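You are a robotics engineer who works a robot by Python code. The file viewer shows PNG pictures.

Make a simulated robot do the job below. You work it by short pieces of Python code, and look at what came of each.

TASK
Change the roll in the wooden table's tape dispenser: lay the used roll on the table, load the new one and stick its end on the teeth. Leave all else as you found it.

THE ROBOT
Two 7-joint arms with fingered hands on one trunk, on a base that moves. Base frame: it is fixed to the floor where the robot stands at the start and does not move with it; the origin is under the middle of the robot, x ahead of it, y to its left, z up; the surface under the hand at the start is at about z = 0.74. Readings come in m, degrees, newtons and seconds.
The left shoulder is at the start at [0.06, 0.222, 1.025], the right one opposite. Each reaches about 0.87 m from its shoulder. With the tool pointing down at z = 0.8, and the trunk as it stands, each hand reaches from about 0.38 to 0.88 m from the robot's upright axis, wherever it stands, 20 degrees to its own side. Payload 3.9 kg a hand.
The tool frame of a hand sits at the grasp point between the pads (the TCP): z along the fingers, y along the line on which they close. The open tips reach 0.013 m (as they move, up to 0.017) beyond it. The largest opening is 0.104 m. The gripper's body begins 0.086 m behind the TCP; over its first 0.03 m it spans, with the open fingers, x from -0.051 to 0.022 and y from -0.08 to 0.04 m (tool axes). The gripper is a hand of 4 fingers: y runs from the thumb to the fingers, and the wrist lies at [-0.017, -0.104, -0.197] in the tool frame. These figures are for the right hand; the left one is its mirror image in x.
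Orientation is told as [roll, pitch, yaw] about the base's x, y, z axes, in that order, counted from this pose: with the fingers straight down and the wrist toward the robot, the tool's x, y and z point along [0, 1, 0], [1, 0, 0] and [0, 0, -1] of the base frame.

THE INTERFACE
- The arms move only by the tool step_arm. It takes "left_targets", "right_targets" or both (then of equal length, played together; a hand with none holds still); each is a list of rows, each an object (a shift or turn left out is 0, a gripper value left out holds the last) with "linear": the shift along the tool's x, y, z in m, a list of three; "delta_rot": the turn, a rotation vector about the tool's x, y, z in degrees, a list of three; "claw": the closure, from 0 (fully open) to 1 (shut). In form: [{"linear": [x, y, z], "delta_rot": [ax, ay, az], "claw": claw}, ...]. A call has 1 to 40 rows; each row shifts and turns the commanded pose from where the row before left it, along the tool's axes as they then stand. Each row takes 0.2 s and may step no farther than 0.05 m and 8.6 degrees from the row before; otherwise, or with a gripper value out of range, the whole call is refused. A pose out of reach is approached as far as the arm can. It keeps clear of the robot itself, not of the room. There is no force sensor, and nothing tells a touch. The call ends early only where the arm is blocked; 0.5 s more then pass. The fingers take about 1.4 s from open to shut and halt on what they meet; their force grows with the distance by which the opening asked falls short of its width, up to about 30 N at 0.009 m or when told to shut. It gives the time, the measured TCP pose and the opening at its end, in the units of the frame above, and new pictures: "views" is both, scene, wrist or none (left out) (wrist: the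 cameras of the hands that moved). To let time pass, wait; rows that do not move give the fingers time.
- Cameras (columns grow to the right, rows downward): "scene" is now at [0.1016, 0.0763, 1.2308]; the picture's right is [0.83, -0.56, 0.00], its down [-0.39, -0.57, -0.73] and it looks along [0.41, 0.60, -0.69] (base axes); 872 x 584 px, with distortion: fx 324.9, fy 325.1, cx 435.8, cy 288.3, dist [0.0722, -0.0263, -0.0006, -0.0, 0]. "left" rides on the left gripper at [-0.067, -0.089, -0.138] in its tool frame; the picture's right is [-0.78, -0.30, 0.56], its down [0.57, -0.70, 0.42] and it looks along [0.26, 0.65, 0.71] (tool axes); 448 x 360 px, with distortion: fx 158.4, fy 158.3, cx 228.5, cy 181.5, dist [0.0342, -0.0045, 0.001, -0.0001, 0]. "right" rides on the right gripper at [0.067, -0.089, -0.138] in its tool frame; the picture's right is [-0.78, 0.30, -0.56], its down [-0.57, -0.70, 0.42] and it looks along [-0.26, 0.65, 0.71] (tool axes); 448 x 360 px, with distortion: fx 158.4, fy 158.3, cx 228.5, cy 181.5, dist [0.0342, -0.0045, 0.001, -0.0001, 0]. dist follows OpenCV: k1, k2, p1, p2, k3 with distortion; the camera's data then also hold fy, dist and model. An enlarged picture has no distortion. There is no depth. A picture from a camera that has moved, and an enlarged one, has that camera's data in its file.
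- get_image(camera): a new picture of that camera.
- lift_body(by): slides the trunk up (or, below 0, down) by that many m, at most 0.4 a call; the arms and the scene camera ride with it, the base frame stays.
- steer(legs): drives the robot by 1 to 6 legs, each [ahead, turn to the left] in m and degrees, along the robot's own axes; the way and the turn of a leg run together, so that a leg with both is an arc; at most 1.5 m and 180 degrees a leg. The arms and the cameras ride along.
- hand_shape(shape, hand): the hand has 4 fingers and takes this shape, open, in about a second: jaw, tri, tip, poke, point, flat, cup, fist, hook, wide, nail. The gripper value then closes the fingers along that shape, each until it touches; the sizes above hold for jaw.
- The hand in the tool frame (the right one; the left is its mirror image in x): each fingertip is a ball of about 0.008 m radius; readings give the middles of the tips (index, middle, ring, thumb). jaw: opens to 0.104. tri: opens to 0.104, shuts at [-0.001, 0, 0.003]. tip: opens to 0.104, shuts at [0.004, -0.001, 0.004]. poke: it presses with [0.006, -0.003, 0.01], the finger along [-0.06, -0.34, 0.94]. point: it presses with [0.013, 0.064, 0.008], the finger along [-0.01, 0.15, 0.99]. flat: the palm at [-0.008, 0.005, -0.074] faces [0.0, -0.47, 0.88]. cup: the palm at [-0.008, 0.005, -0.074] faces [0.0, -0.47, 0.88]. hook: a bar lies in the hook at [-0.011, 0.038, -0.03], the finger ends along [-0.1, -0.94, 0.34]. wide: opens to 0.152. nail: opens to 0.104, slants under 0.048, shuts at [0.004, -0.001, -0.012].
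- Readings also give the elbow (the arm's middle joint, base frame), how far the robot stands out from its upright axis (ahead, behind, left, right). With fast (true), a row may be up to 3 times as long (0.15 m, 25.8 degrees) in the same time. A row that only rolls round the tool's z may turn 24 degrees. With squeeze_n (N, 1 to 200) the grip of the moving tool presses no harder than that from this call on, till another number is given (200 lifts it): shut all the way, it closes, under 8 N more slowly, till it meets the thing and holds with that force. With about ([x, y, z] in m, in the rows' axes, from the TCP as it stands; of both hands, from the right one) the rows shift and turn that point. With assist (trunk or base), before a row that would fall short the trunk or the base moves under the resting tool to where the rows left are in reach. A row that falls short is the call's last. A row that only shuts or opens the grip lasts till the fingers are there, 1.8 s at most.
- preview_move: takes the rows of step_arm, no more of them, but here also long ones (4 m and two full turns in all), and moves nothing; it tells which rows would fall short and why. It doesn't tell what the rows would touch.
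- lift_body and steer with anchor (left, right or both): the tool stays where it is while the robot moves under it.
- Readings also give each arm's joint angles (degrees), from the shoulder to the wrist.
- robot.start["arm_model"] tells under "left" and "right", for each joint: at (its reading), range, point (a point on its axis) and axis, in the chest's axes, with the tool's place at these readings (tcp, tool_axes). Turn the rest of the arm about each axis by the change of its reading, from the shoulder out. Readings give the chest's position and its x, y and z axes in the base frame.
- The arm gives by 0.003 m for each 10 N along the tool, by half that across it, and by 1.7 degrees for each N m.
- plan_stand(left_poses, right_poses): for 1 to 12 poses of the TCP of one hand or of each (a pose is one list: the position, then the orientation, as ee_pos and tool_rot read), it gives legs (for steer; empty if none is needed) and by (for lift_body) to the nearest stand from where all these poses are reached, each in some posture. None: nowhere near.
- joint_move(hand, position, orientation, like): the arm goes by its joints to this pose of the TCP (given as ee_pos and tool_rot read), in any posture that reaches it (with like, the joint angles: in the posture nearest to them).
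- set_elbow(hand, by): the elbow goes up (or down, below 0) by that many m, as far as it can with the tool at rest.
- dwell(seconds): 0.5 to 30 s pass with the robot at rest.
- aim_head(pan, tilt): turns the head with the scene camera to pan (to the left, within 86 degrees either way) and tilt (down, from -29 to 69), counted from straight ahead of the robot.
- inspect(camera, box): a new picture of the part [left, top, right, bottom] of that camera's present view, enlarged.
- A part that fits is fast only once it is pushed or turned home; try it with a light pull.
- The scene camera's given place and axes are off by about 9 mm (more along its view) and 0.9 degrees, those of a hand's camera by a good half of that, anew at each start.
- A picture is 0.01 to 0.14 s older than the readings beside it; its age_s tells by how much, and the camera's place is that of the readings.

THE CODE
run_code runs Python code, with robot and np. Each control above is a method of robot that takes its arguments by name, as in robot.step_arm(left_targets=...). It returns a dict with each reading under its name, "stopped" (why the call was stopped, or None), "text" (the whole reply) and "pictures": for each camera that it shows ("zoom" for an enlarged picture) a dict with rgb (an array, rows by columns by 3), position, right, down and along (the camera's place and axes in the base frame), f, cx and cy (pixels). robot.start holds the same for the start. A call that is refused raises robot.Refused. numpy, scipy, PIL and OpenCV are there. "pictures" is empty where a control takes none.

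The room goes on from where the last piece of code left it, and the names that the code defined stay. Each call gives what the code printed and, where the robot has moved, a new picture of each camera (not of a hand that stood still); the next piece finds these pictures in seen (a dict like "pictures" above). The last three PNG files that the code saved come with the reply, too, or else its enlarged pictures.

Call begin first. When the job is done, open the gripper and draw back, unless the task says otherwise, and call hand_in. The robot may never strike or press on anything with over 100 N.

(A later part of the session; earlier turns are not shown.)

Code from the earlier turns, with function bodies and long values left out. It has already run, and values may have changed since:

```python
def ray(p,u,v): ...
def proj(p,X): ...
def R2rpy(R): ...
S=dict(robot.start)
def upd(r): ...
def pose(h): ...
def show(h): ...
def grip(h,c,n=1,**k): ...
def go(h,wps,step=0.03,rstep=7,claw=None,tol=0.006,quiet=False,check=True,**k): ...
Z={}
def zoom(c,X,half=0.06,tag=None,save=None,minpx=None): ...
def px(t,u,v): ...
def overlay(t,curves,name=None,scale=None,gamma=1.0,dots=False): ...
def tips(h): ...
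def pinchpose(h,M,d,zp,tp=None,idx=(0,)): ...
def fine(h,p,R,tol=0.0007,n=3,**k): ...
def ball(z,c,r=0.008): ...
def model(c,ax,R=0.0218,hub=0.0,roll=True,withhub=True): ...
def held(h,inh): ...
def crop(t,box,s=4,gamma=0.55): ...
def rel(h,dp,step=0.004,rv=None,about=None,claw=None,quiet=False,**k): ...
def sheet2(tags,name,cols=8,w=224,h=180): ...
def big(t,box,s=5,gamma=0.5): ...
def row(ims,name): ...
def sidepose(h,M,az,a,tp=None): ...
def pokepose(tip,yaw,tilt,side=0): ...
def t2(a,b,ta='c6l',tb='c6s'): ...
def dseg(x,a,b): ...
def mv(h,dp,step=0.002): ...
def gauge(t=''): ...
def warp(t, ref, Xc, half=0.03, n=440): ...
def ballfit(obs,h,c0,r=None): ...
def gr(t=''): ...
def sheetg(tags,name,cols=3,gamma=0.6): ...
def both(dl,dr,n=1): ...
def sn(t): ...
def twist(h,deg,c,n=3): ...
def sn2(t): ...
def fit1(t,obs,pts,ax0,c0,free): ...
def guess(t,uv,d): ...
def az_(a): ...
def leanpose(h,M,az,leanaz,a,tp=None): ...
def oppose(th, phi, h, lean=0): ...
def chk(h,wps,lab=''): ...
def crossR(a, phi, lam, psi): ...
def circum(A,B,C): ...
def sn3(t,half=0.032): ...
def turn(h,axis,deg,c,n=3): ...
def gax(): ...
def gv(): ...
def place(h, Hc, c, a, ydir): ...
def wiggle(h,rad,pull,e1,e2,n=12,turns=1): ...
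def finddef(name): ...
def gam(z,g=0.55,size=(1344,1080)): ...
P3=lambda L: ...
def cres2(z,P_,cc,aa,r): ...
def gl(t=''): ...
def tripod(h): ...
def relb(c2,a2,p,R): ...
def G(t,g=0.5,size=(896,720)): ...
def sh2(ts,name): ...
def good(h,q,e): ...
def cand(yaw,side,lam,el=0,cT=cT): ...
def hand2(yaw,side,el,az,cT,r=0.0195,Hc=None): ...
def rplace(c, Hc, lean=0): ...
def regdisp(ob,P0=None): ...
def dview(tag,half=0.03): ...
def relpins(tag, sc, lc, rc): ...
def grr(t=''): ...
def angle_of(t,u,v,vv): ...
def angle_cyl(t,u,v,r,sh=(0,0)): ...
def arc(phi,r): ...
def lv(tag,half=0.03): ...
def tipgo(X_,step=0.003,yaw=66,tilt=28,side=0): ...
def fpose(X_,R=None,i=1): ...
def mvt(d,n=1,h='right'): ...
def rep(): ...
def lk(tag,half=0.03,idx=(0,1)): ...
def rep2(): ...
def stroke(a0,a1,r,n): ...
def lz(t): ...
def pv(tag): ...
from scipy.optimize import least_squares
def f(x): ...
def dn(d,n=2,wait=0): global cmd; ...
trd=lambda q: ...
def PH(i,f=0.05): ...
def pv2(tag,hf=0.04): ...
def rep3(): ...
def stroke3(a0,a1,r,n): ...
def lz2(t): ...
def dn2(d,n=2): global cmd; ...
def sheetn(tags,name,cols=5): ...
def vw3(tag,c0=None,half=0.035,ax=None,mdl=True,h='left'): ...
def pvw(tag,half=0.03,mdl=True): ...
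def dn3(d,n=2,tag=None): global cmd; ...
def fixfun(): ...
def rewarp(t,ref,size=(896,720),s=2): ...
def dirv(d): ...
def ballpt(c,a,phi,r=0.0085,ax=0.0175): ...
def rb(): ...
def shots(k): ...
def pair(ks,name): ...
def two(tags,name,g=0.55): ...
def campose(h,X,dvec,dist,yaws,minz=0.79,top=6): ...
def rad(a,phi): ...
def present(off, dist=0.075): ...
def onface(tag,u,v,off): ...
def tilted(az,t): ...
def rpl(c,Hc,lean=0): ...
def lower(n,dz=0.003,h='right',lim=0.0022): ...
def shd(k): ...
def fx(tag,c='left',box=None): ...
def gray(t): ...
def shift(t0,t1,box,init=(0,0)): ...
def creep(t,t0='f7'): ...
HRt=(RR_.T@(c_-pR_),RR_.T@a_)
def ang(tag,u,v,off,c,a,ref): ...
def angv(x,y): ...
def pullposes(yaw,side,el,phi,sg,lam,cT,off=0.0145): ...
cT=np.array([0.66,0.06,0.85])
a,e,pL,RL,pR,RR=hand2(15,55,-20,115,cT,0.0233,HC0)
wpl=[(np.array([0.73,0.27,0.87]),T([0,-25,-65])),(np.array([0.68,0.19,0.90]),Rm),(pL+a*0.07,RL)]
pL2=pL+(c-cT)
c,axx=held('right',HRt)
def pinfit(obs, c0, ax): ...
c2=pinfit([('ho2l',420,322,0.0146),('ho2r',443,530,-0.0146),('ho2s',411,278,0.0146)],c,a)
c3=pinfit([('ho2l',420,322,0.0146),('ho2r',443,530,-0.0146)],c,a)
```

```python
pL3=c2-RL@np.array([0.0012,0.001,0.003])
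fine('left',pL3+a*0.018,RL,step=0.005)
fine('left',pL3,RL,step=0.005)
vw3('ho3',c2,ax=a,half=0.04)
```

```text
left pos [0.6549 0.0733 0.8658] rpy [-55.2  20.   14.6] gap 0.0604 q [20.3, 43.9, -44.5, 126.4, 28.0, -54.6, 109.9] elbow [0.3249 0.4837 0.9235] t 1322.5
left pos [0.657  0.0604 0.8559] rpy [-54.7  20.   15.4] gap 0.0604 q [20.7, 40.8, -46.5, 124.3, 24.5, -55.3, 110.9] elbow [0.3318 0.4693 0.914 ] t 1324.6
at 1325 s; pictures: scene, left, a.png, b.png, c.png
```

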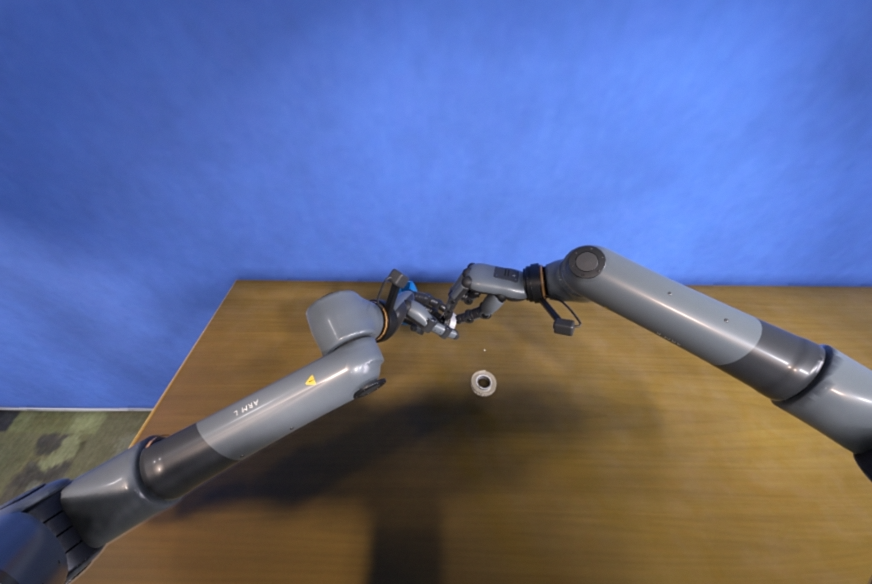

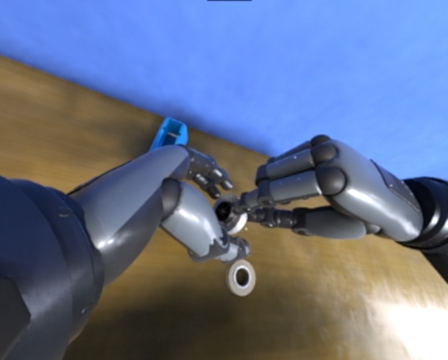

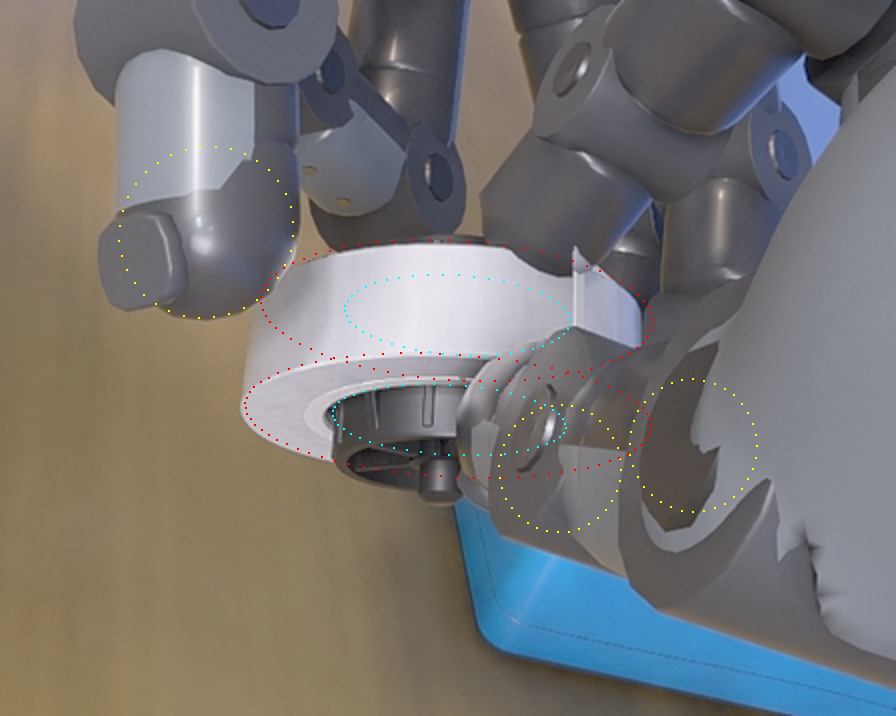

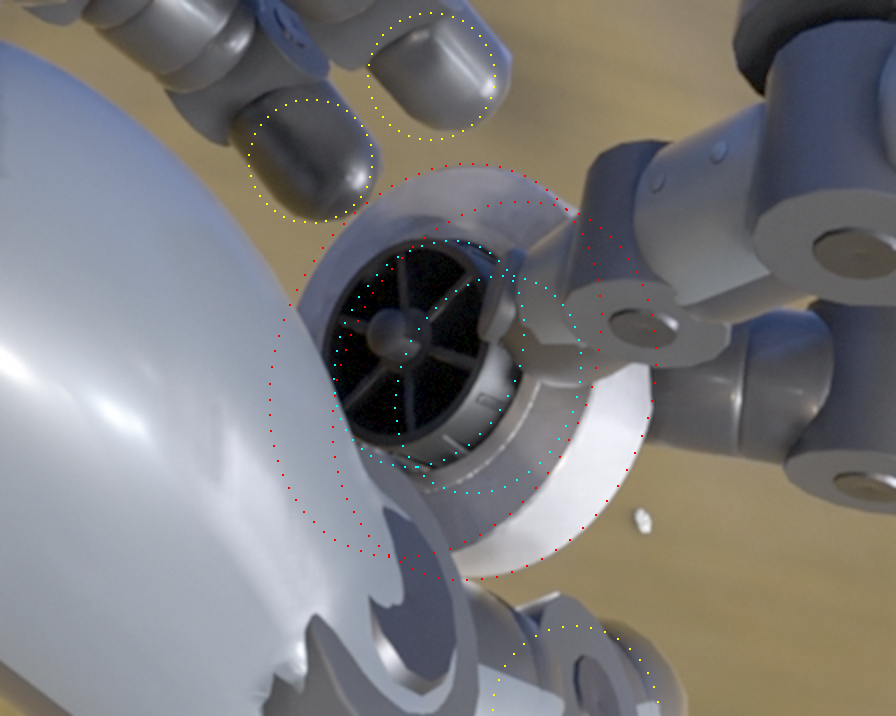

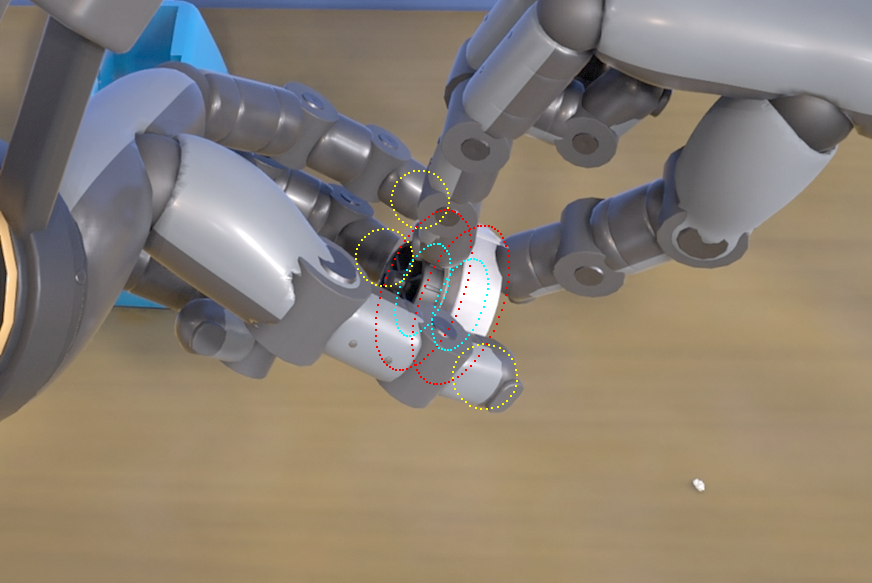

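```python
grip('left',1.0,1,squeeze_n=14); upd(robot.dwell(seconds=0.6)); show('left'); print(np.array(S['left_fingertips']))
vw3('ho4',c2,ax=a,half=0.04)
```

```text
left pos [0.6572 0.0606 0.8559] rpy [-54.9  19.9  15.5] gap 0.0359 q [20.7, 40.8, -46.5, 124.3, 24.5, -55.3, 110.9] elbow [0.3288 0.4685 0.9173] t 1326.9
[[-0.0091  0.0253  0.0039]
 [ 0.0114  0.027   0.0043]
 [ 0.0307 -0.0061 -0.0619]
 [ 0.     -0.0277  0.0035]]
at 1327 s; pictures: scene, left, a.png, b.png, c.png
```

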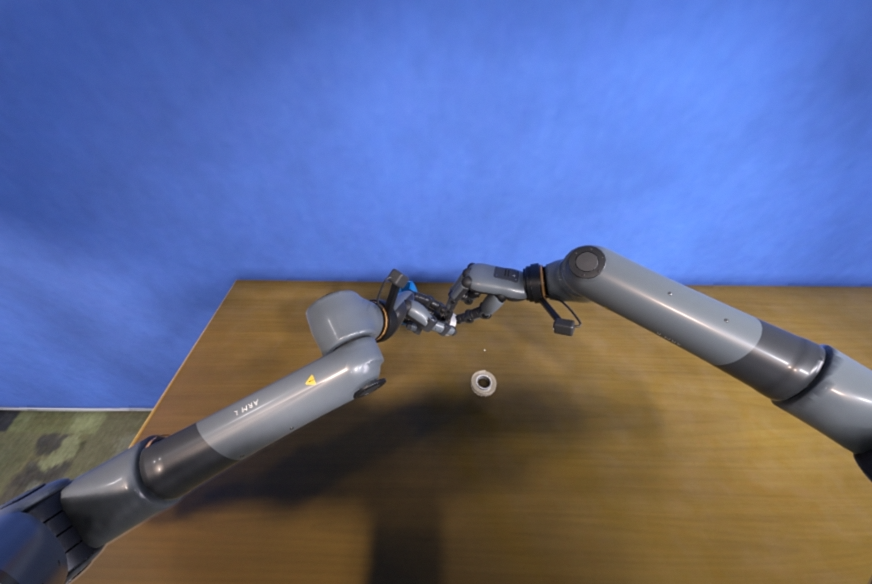

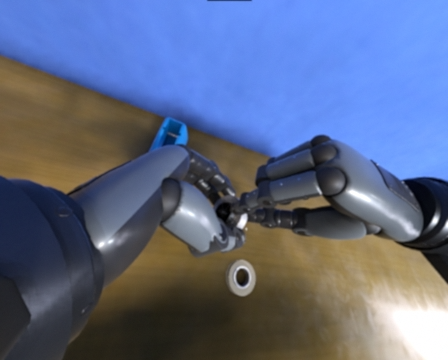

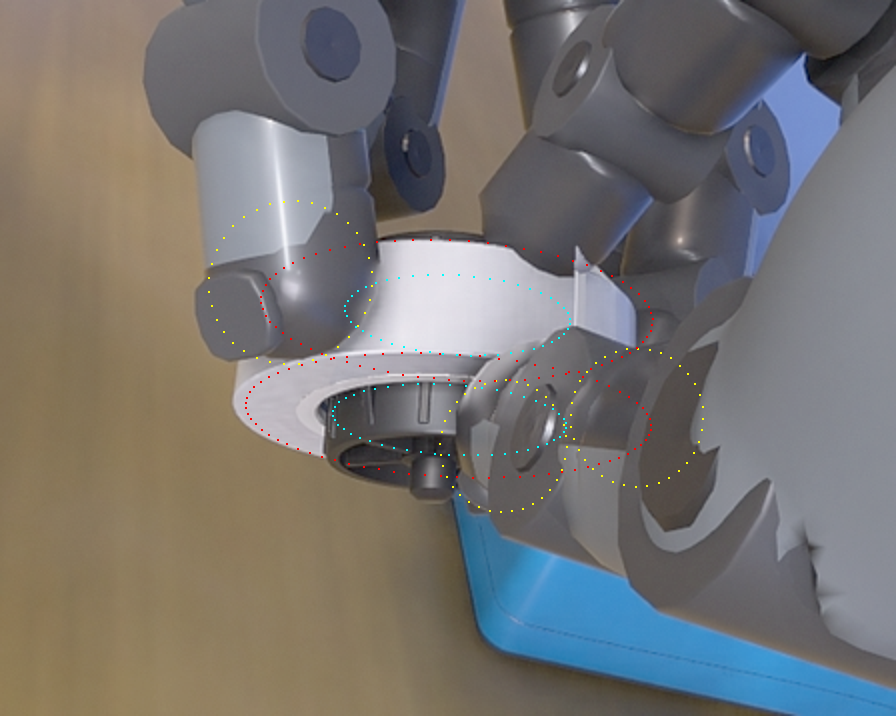

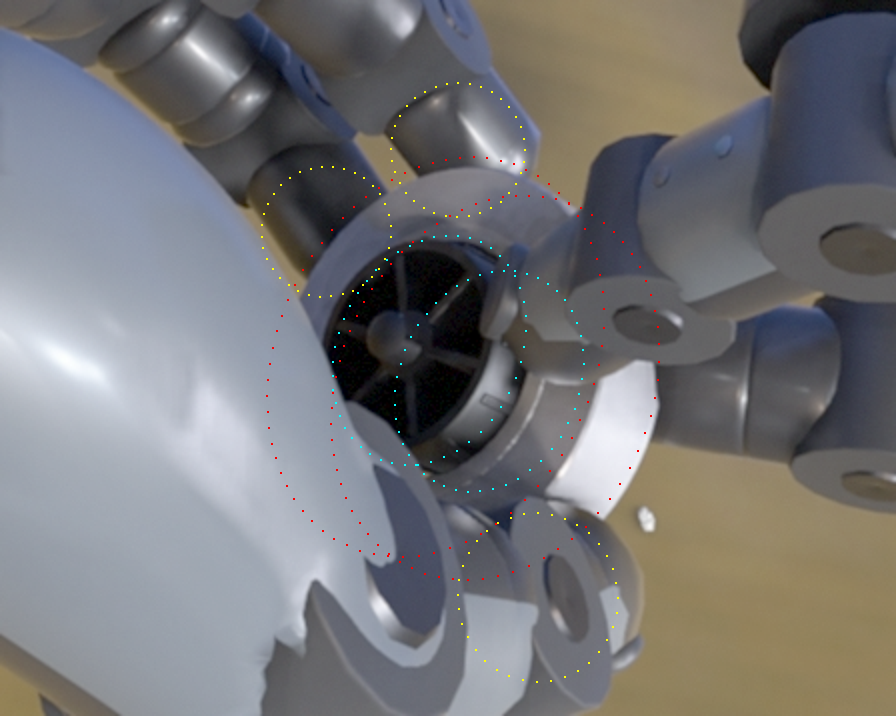

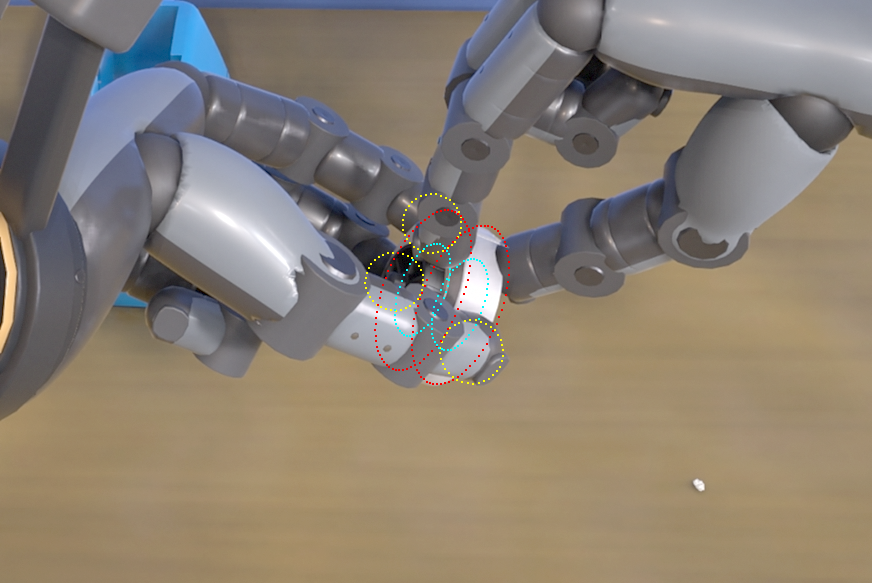

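```python
grip('right',0.76,1); upd(robot.dwell(seconds=0.5)); tp76=np.array(S['right_fingertips']); print(tp76,S['right_finger_gap'])
mvt(e*0.012,3); mvt(e*0.03,3); show('right'); print(np.array(S['left_fingertips']))
vw3('ho5',c2,ax=a,half=0.04)
```

```text
[[ 0.0078  0.0192  0.005 ]
 [-0.0109 -0.0036 -0.0458]
 [-0.0298 -0.0061 -0.0544]
 [-0.0001 -0.0221  0.0027]] 0.0231
right pos [0.6614 0.0247 0.909 ] rpy [ 11. -32.  70.] gap 0.0231 q [35.5, 64.8, -37.1, 113.1, 122.9, -40.9, -44.3] elbow [ 0.3613 -0.3759  1.0359] t 1331.0
[[-0.0091  0.0253  0.0039]
 [ 0.0114  0.027   0.0043]
 [ 0.0294 -0.0052 -0.0639]
 [ 0.     -0.0277  0.0035]]
at 1331 s; pictures: scene, right, a.png, b.png, c.png
```

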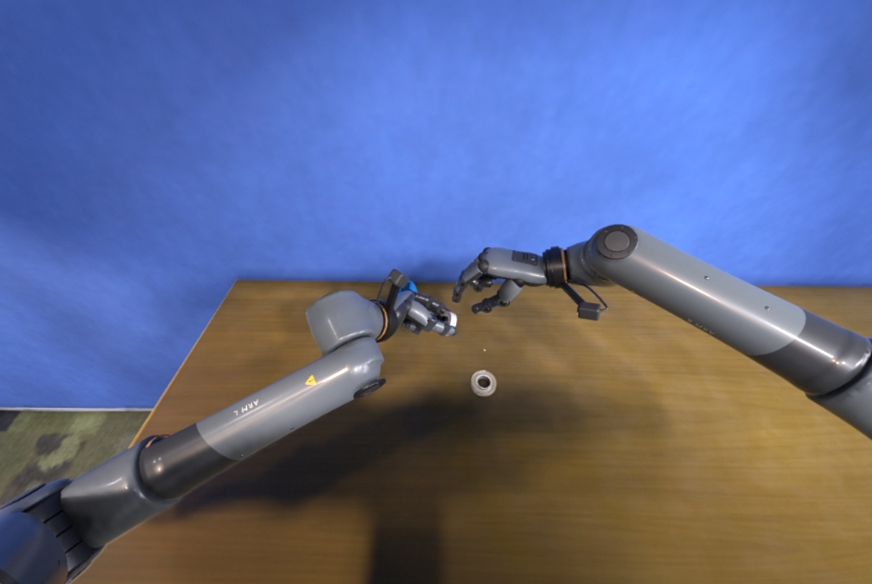

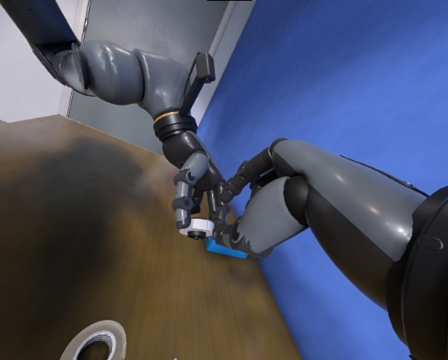

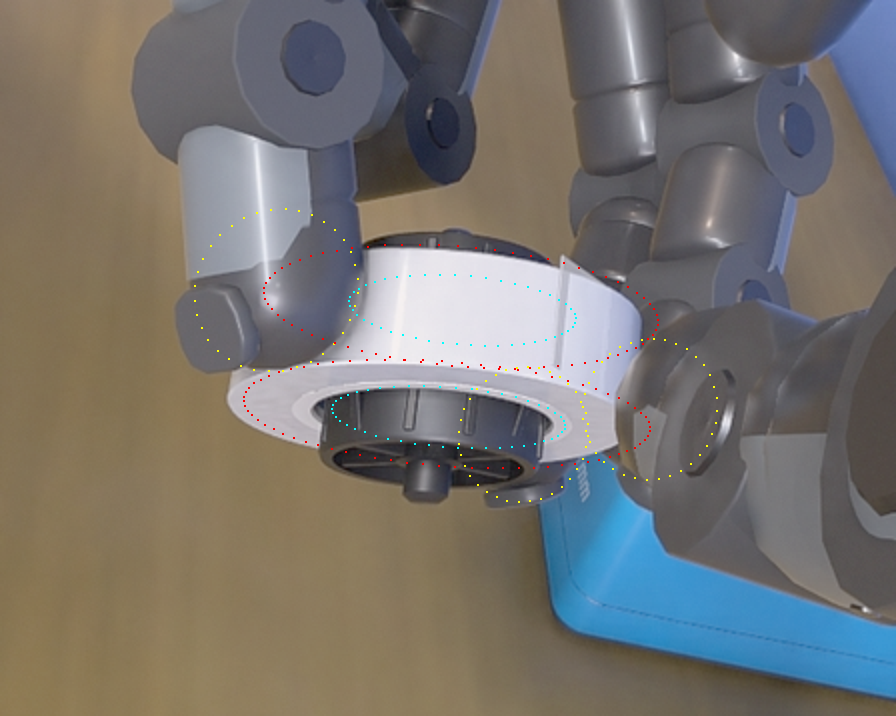

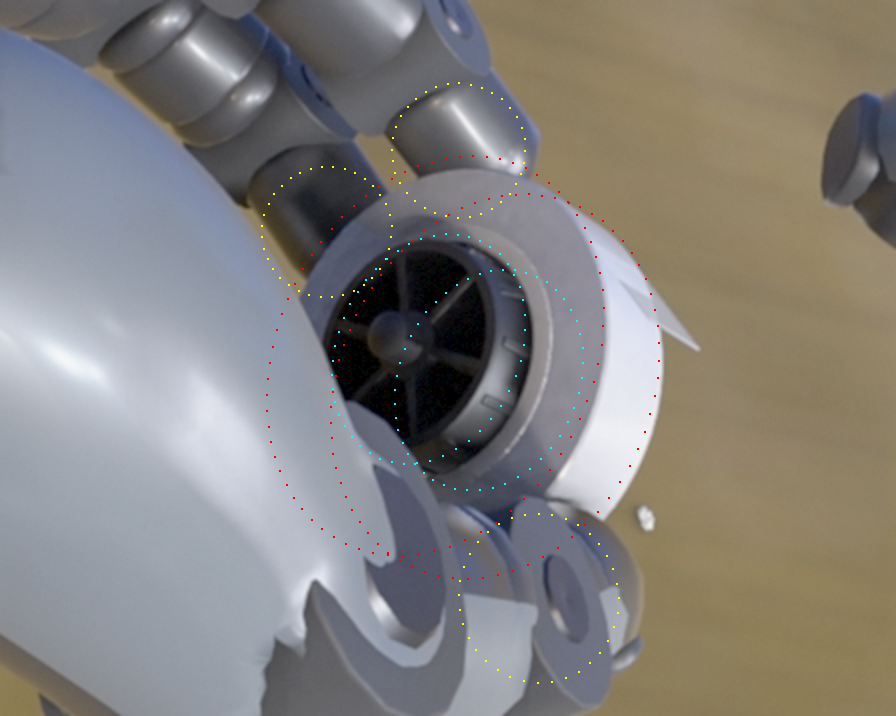

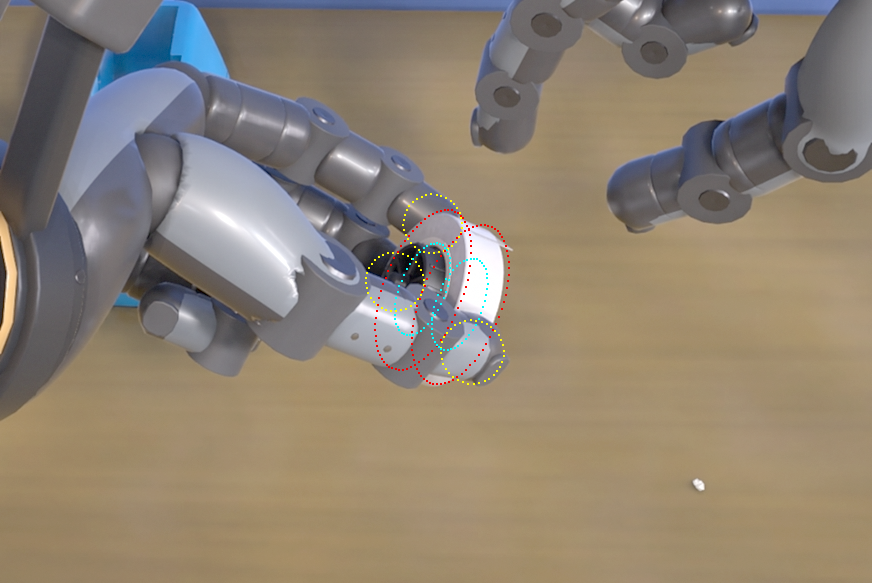

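```python
pl,Rl=pose('left')
c4=pinfit([('ho5l',393,336,0.0146),('ho5r',427,492,-0.0146),('ho5r',455,232,0.0146)],c2,a); print(c4,Rl.T@(c4-pl))
for u,v in ((492,402),(512,345),(510,292),(458,447)):
    print('left',ang('ho5l',u,v,0.0085,c4,a,Rl[:,0]))
for u,v in ((411,410),(470,415),(357,412),(518,425)):
    o,d=ray(*px('ho5r',u,v)); # hit the drum cylinder
    ts=np.linspace(0.1,0.25,3000); X=o+ts[:,None]*d; q=X-c4; rr=np.linalg.norm(q-np.outer(q@a,a),axis=1); i=np.argmax(rr<0.012); ql=Rl.T@q[i]; print('right',np.degrees(np.arctan2(ql[1],ql[0])).round(),ql[2].round(4))
for phi,lam in ((312,65),(312,55),(302,65)):
    a_,dd,zp,pL_,RL_,pR_,RR_=pullposes(15,55,-20,phi,-1,lam,c4)
    pR_,RR_=pinchpose('right',c4-a*0.0145,dd,zp,tp=tp76)
    p,R=pose('right'); wp=[(p-a*0.05+[0,0,0.01],R),(pR_-a*0.06+[0,0,0.03],RR_),(pR_,RR_)]
    print(pR_,np.round(R2rpy(RR_)),'dd',dd,'zp',zp); chk('right',wp)
```

```text
res [0.54 0.19 0.67]
[0.6554 0.0565 0.8549] [-0.0004 -0.0021  0.0038]
left (np.float64(123.0), np.float64(10.7))
left (np.float64(155.0), np.float64(11.0))
left (np.float64(-175.0), np.float64(12.0))
left (np.float64(92.0), np.float64(11.2))
right -120.0 0.0089
right -149.0 0.0089
right -90.0 0.0088
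right -178.0 0.0088
[0.6536 0.0434 0.8522] [-59.   4. 169.] dd [-0.9549  0.1415 -0.2609] zp [ 0.2587  0.8277 -0.4981]
 right [  37.   42.  -31.   94.  117.  -88. -148.] err 0.0 elb [ 0.41 -0.3   0.97] maxflex 112.0 min|q6| 43.0
[0.6536 0.0424 0.8519] [-69.   4. 171.] dd [-0.9549  0.1415 -0.2609] zp [ 0.2295  0.9094 -0.3469]
 right [  34.   38.  -27.   89.  120.  -92. -158.] err 0.0 elb [ 0.4  -0.29  0.95] maxflex 112.0 min|q6| 43.0
[0.6545 0.0432 0.8524] [-58.  -4. 174.] dd [-0.9918  0.0489 -0.1179] zp [ 0.1043  0.8427 -0.5281]
 right [  42.   36.  -31.   82.  121.  -99. -147.] err 0.0 elb [ 0.43 -0.27  0.97] maxflex 112.0 min|q6| 43.0
at 1331 s; pictures: none, as the robot has not moved
```

```python
grip('right',0.72,1); tp72=np.array(S['right_fingertips']); print(tp72)
a_,dd,zp,pL_,RL_,pR_,RR_=pullposes(15,55,-20,312,-1,65,c4)
pP,RP=pinchpose('right',c4-a*0.0145,dd,zp,tp=tp76)
p,R=pose('right'); wp=[(p-a*0.05+[0,0,0.01],R),(pP-a*0.06+[0,0,0.03],RP),(pP-a*0.025,RP)]
go('right',wp,step=0.02,rstep=7); fine('right',pP-a*0.025,RP)
def vwr(tag,c0,half=0.04,ax=None,hub=0.0,R=0.0222,roll=True):
    ax=a if ax is None else ax
    for c,nm in (('right','a.png'),('left','b.png'),('scene','c.png')):
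        z=zoom(c,c0,half,tag+c[0]); tp=tips('right')
        overlay(z,[(ball(z,tp[i]),(255,255,0)) for i in (0,3)]+model(c0,ax,R,hub=hub,roll=roll),nm,gamma=0.6)
vwr('pu1',c4)
```

```text
[[ 0.0096  0.021   0.0046]
 [-0.0109 -0.0036 -0.0458]
 [-0.0298 -0.0061 -0.0544]
 [ 0.0002 -0.0242  0.0027]]
right pos [0.6557 0.021  0.8391] rpy [-59.1   4.1 168.4] gap 0.0264 q [35.0, 42.2, -29.1, 91.8, 116.4, -90.5, -150.6] elbow [ 0.3958 -0.3054  0.9647] t 1336.0
right pos [0.6547 0.0226 0.8387] rpy [-59.1   4.5 168.6] gap 0.0264 q [35.3, 42.8, -30.1, 92.1, 116.8, -89.8, -151.2] elbow [ 0.3962 -0.3076  0.9657] t 1336.7
at 1337 s; pictures: scene, right, a.png, b.png, c.png
```

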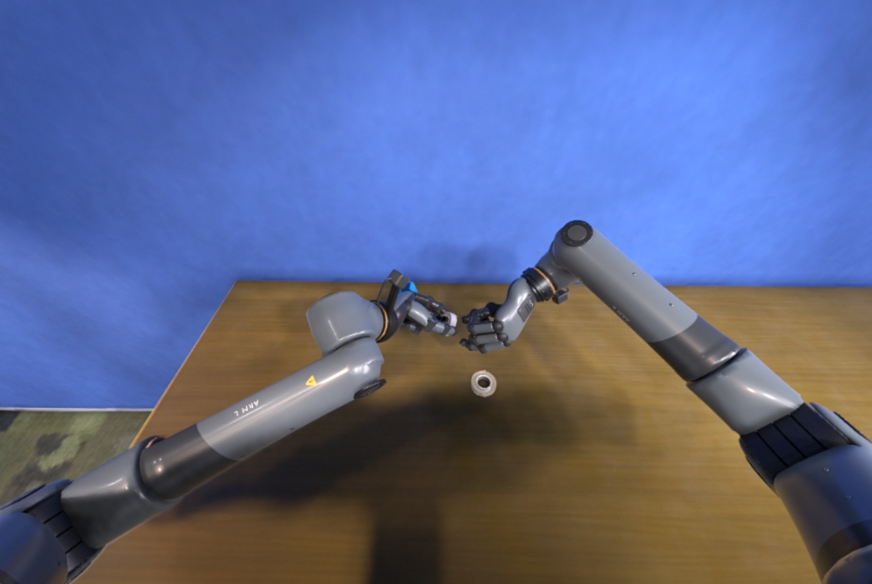

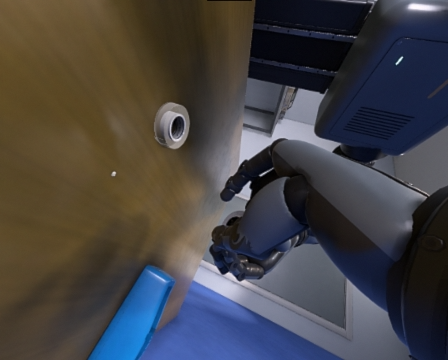

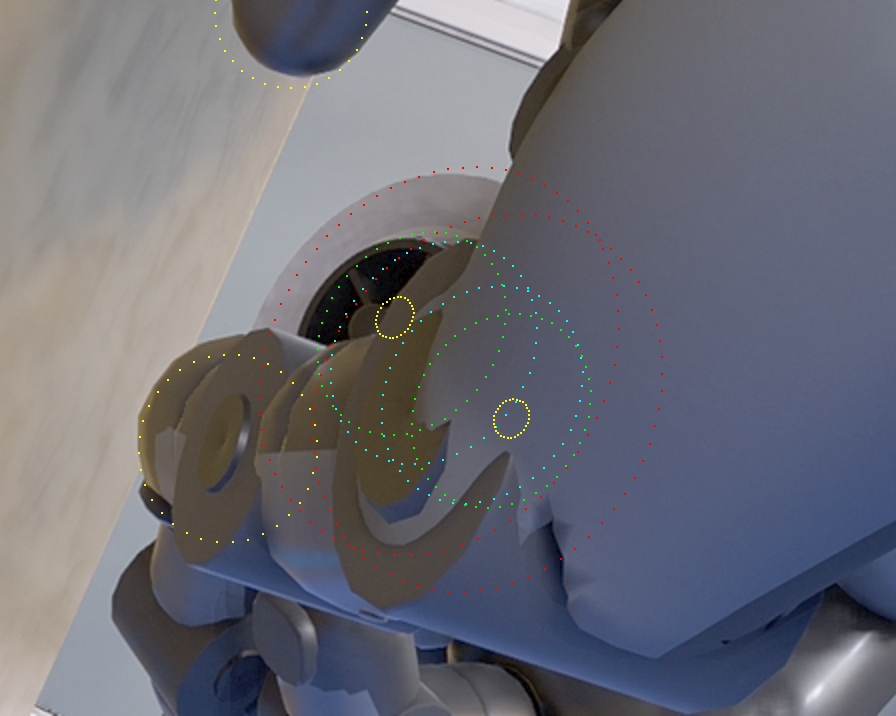

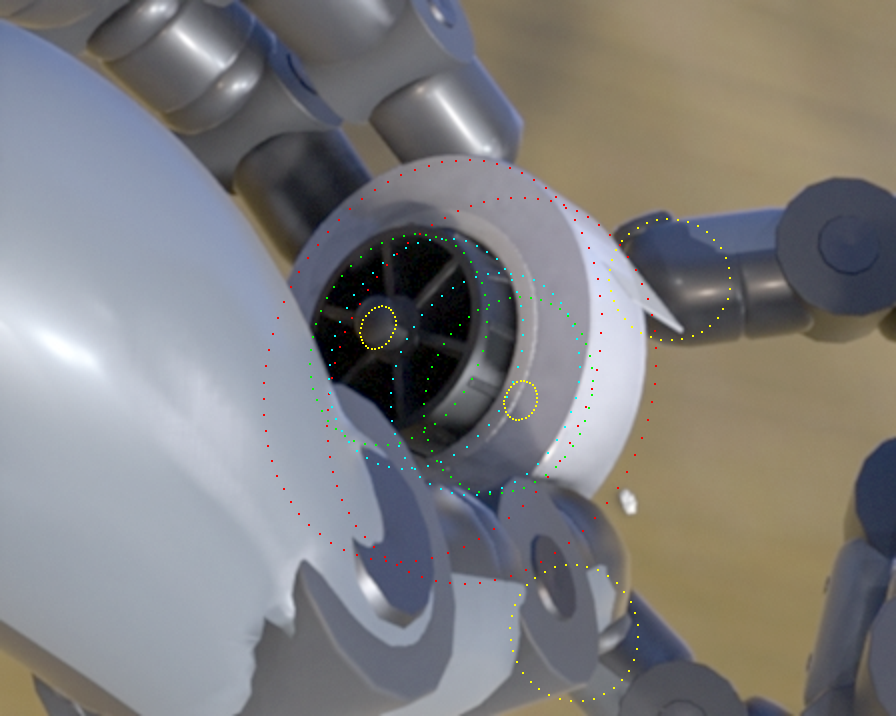

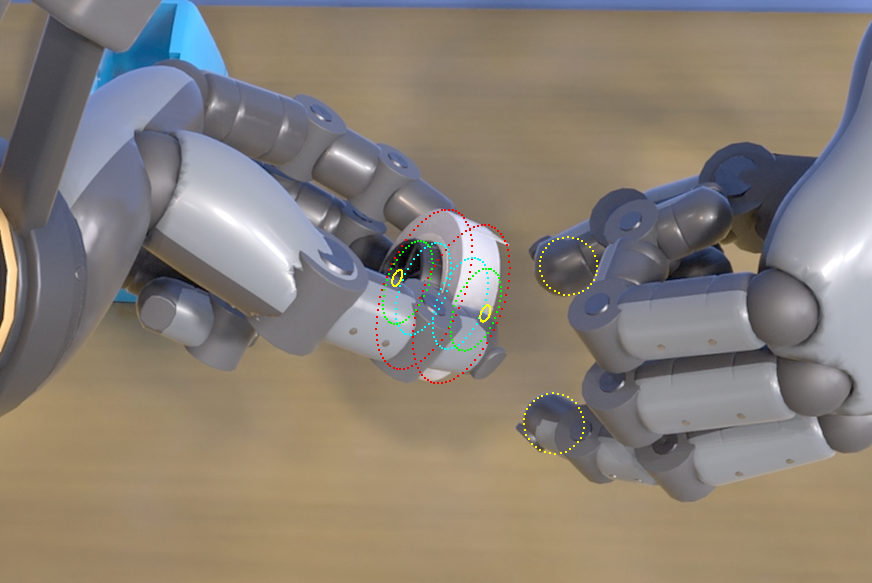

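```python
def relshift(obs):
    # obs: (tag, X near the thing, du,dv in shown px: how far the TARGET is off its model, minus how far the TOOL is off its model) -> shift to add to the tool's goal
    A=[];b=[]
    for t,X,du,dv,w in obs:
        z=Z[t]; s=2 if z['rgb'].shape[1]<500 else 1
        J=np.stack([(proj(z,X+1e-3*v)[0]-proj(z,X)[0])*s for v in np.eye(3)],1); k=np.linalg.norm(J[0])
        A+=list(J/k*w); b+=[du/k*w,dv/k*w]
    A=np.array(A);b=np.array(b); x=np.linalg.lstsq(np.r_[A,np.eye(3)*0.05],np.r_[b,0,0,0],rcond=None)[0]; print('shift mm',x.round(1),'res',(A@x-b).round(1)); return x*1e-3
s1=relshift([('pu1r',c4,-22,5+8,1),('pu1l',c4,-4-19,-5-5,1),('pu1s',c4,-5,-3,0.7)])
E3=np.stack([dd,np.cross(a,dd),a]); print(E3@s1*1e3, np.cross(a,dd))
```

```text
shift mm [ 1.7  1.8 -1.8] res [ 0.  -0.2  0.3 -0.4 -0.4  0.4]
[-0.863  -2.8958  0.4559] [-0.2959 -0.5206  0.8009]
at 1337 s; pictures: none, as the robot has not moved
```

```python
pP1=pP+s1
fine('right',pP1-a*0.007,RP,step=0.005)
vwr('pu2',c4)
```

```text
right pos [0.6557 0.0394 0.8474] rpy [-59.5   4.3 168.6] gap 0.0264 q [36.4, 41.2, -30.4, 92.4, 116.3, -88.9, -149.4] elbow [ 0.4028 -0.2997  0.9663] t 1338.8
at 1339 s; pictures: scene, right, a.png, b.png, c.png
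```

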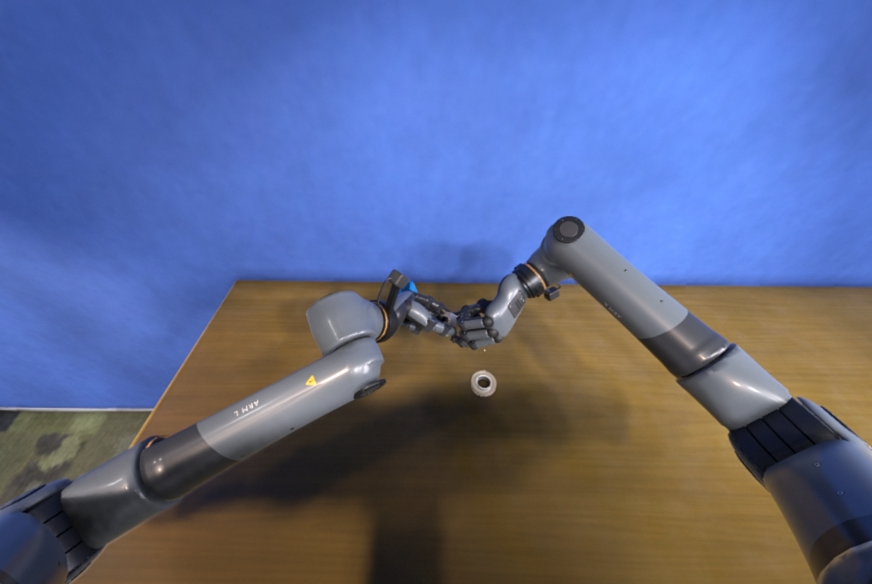

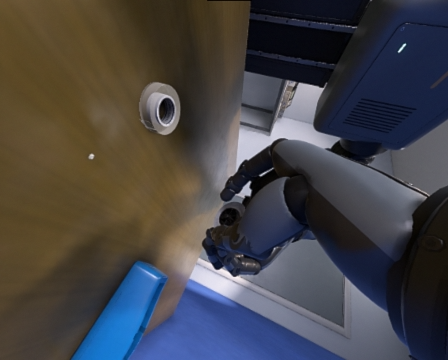

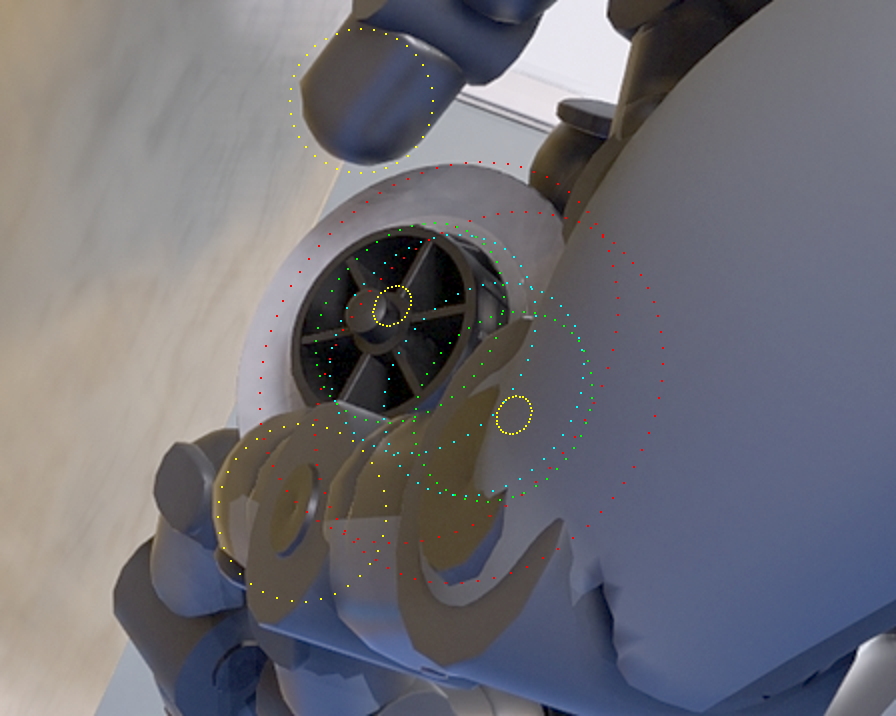

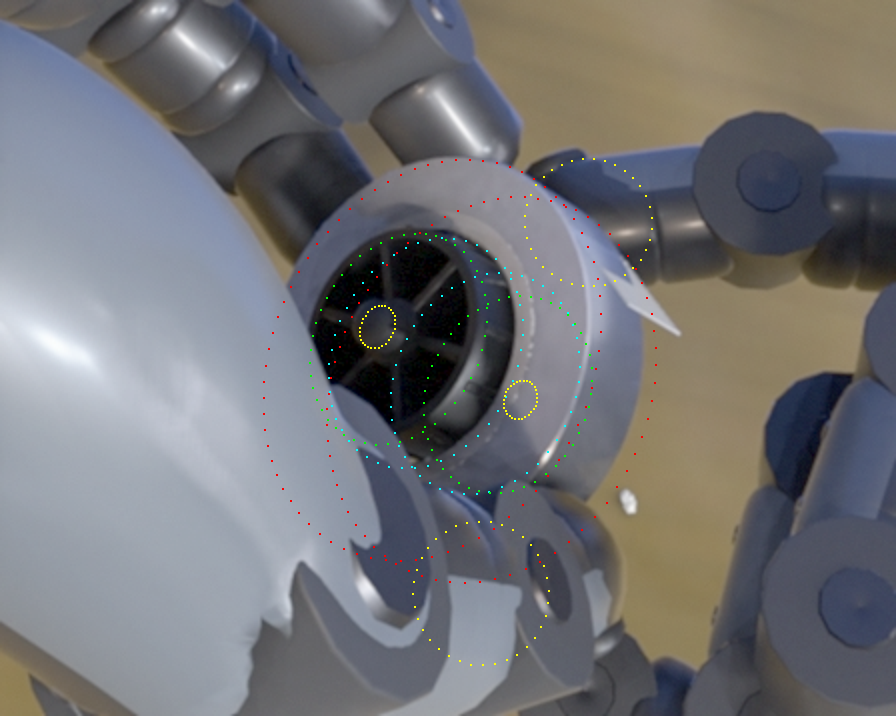

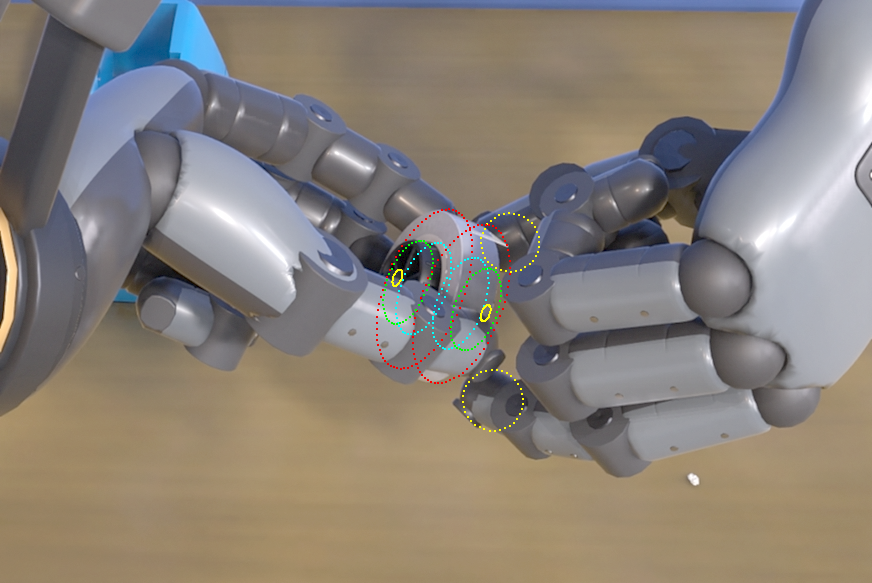

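```python
grip('left',1.0,1,squeeze_n=20)
mvt(a*0.007,3); show('right'); show('left'); print(np.array(S['right_fingertips']))
vwr('pu3',c4+s1)
```

```text
right pos [0.6555 0.0436 0.8531] rpy [-59.6   4.3 168.5] gap 0.0267 q [36.8, 40.9, -30.4, 92.7, 116.2, -88.5, -148.6] elbow [ 0.407  -0.2968  0.9665] t 1340.3
left pos [0.6572 0.0614 0.8563] rpy [-54.7  19.9  15.5] gap 0.0354 q [20.6, 40.8, -46.5, 124.3, 24.4, -55.2, 110.9] elbow [0.3297 0.4687 0.9154] t 1340.3
[[ 0.0096  0.021   0.0046]
 [-0.0109 -0.0036 -0.0458]
 [-0.0298 -0.0061 -0.0544]
 [ 0.0011 -0.025   0.0031]]
at 1340 s; pictures: scene, right, a.png, b.png, c.png
```

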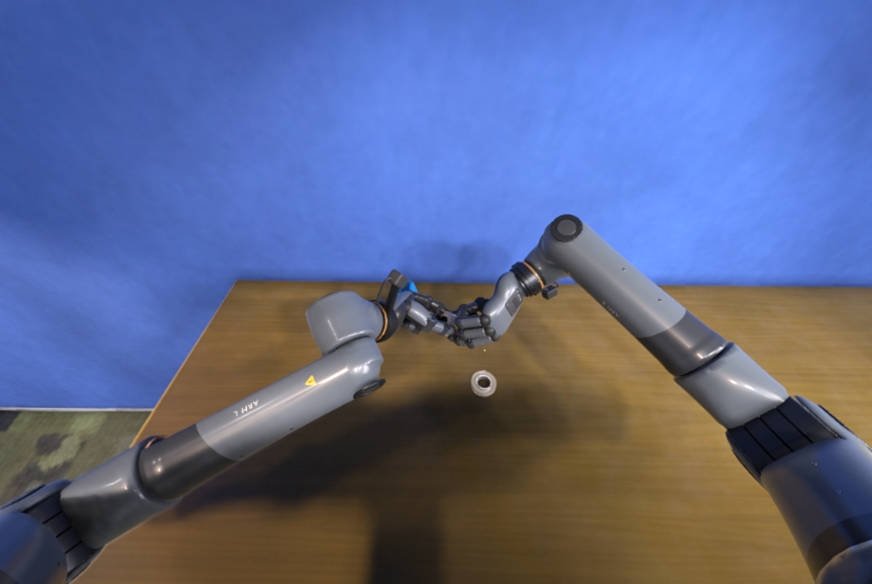

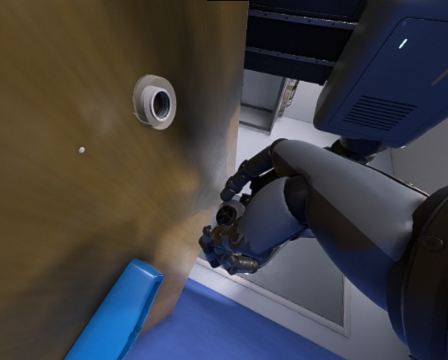

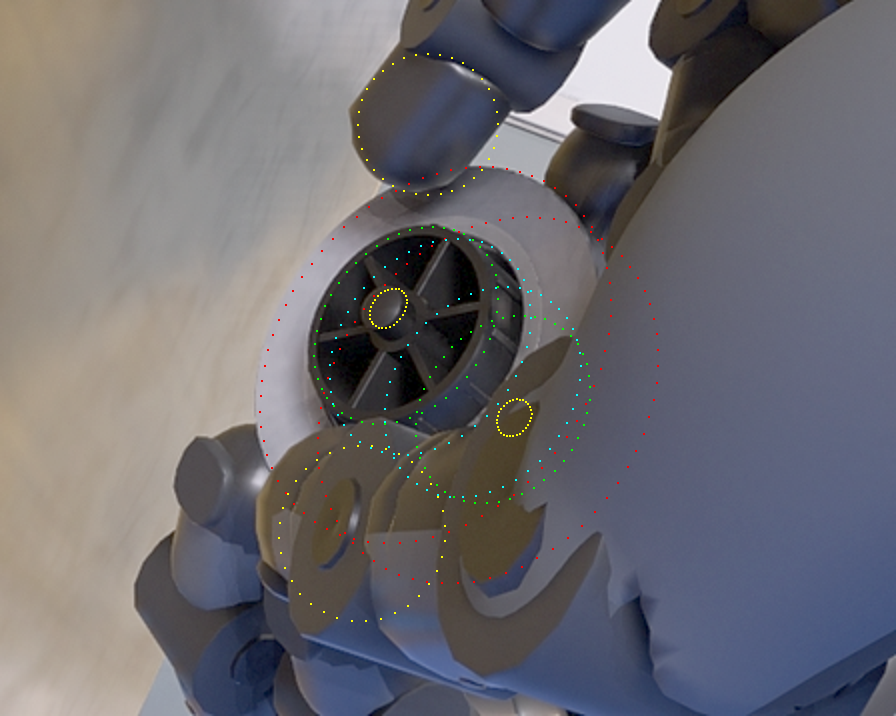

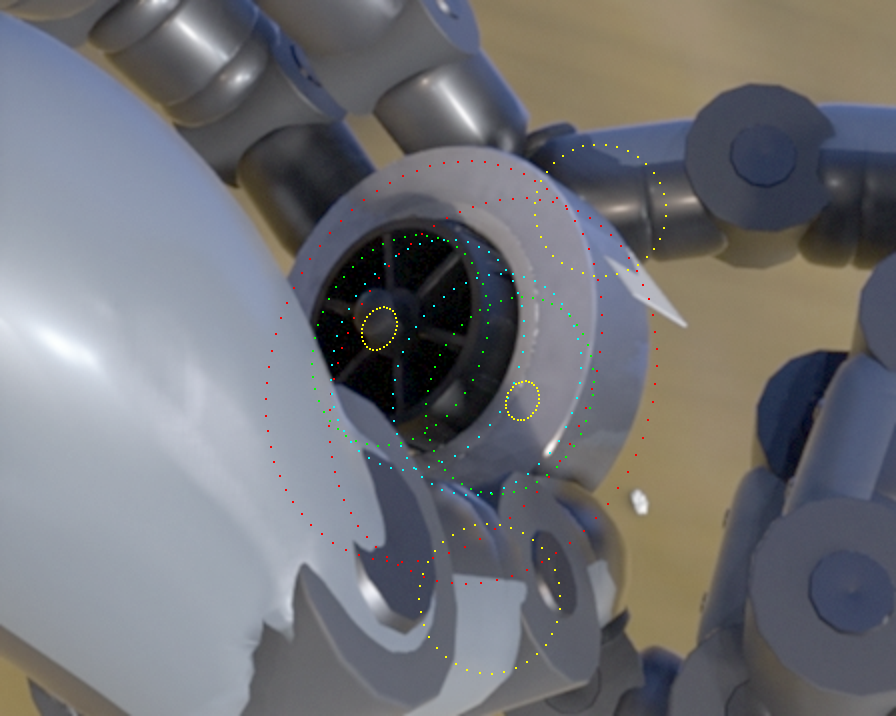

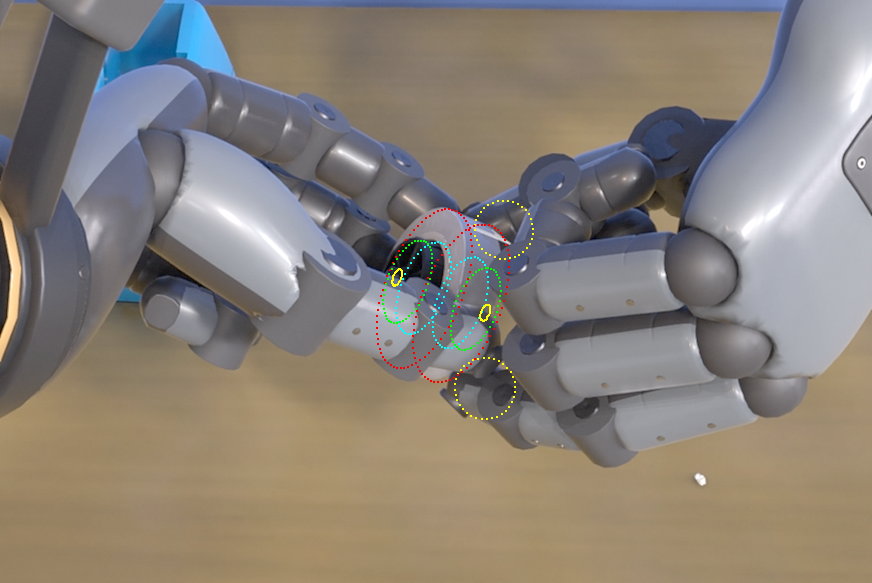

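```python
grip('right',1.0,1,squeeze_n=18); upd(robot.dwell(seconds=0.7)); show('right'); print(np.array(S['right_fingertips'])[[0,3]],np.array(S['left_fingertips'])[[0,1,3]])
vwr('pu4',c4+s1)
```

```text
right pos [0.658  0.0443 0.8494] rpy [-59.5   4.5 168.1] gap 0.0105 q [37.0, 40.7, -30.5, 92.3, 116.0, -88.4, -148.6] elbow [ 0.407  -0.2976  0.9659] t 1342.3
[[ 0.0075 -0.0013 -0.0014]
 [-0.0006 -0.0109  0.0012]] [[-0.0079  0.0236  0.0037]
 [ 0.0115  0.0239  0.0043]
 [-0.0002 -0.0295  0.0027]]
at 1344 s; pictures: scene, right, left, a.png, b.png, c.png
```

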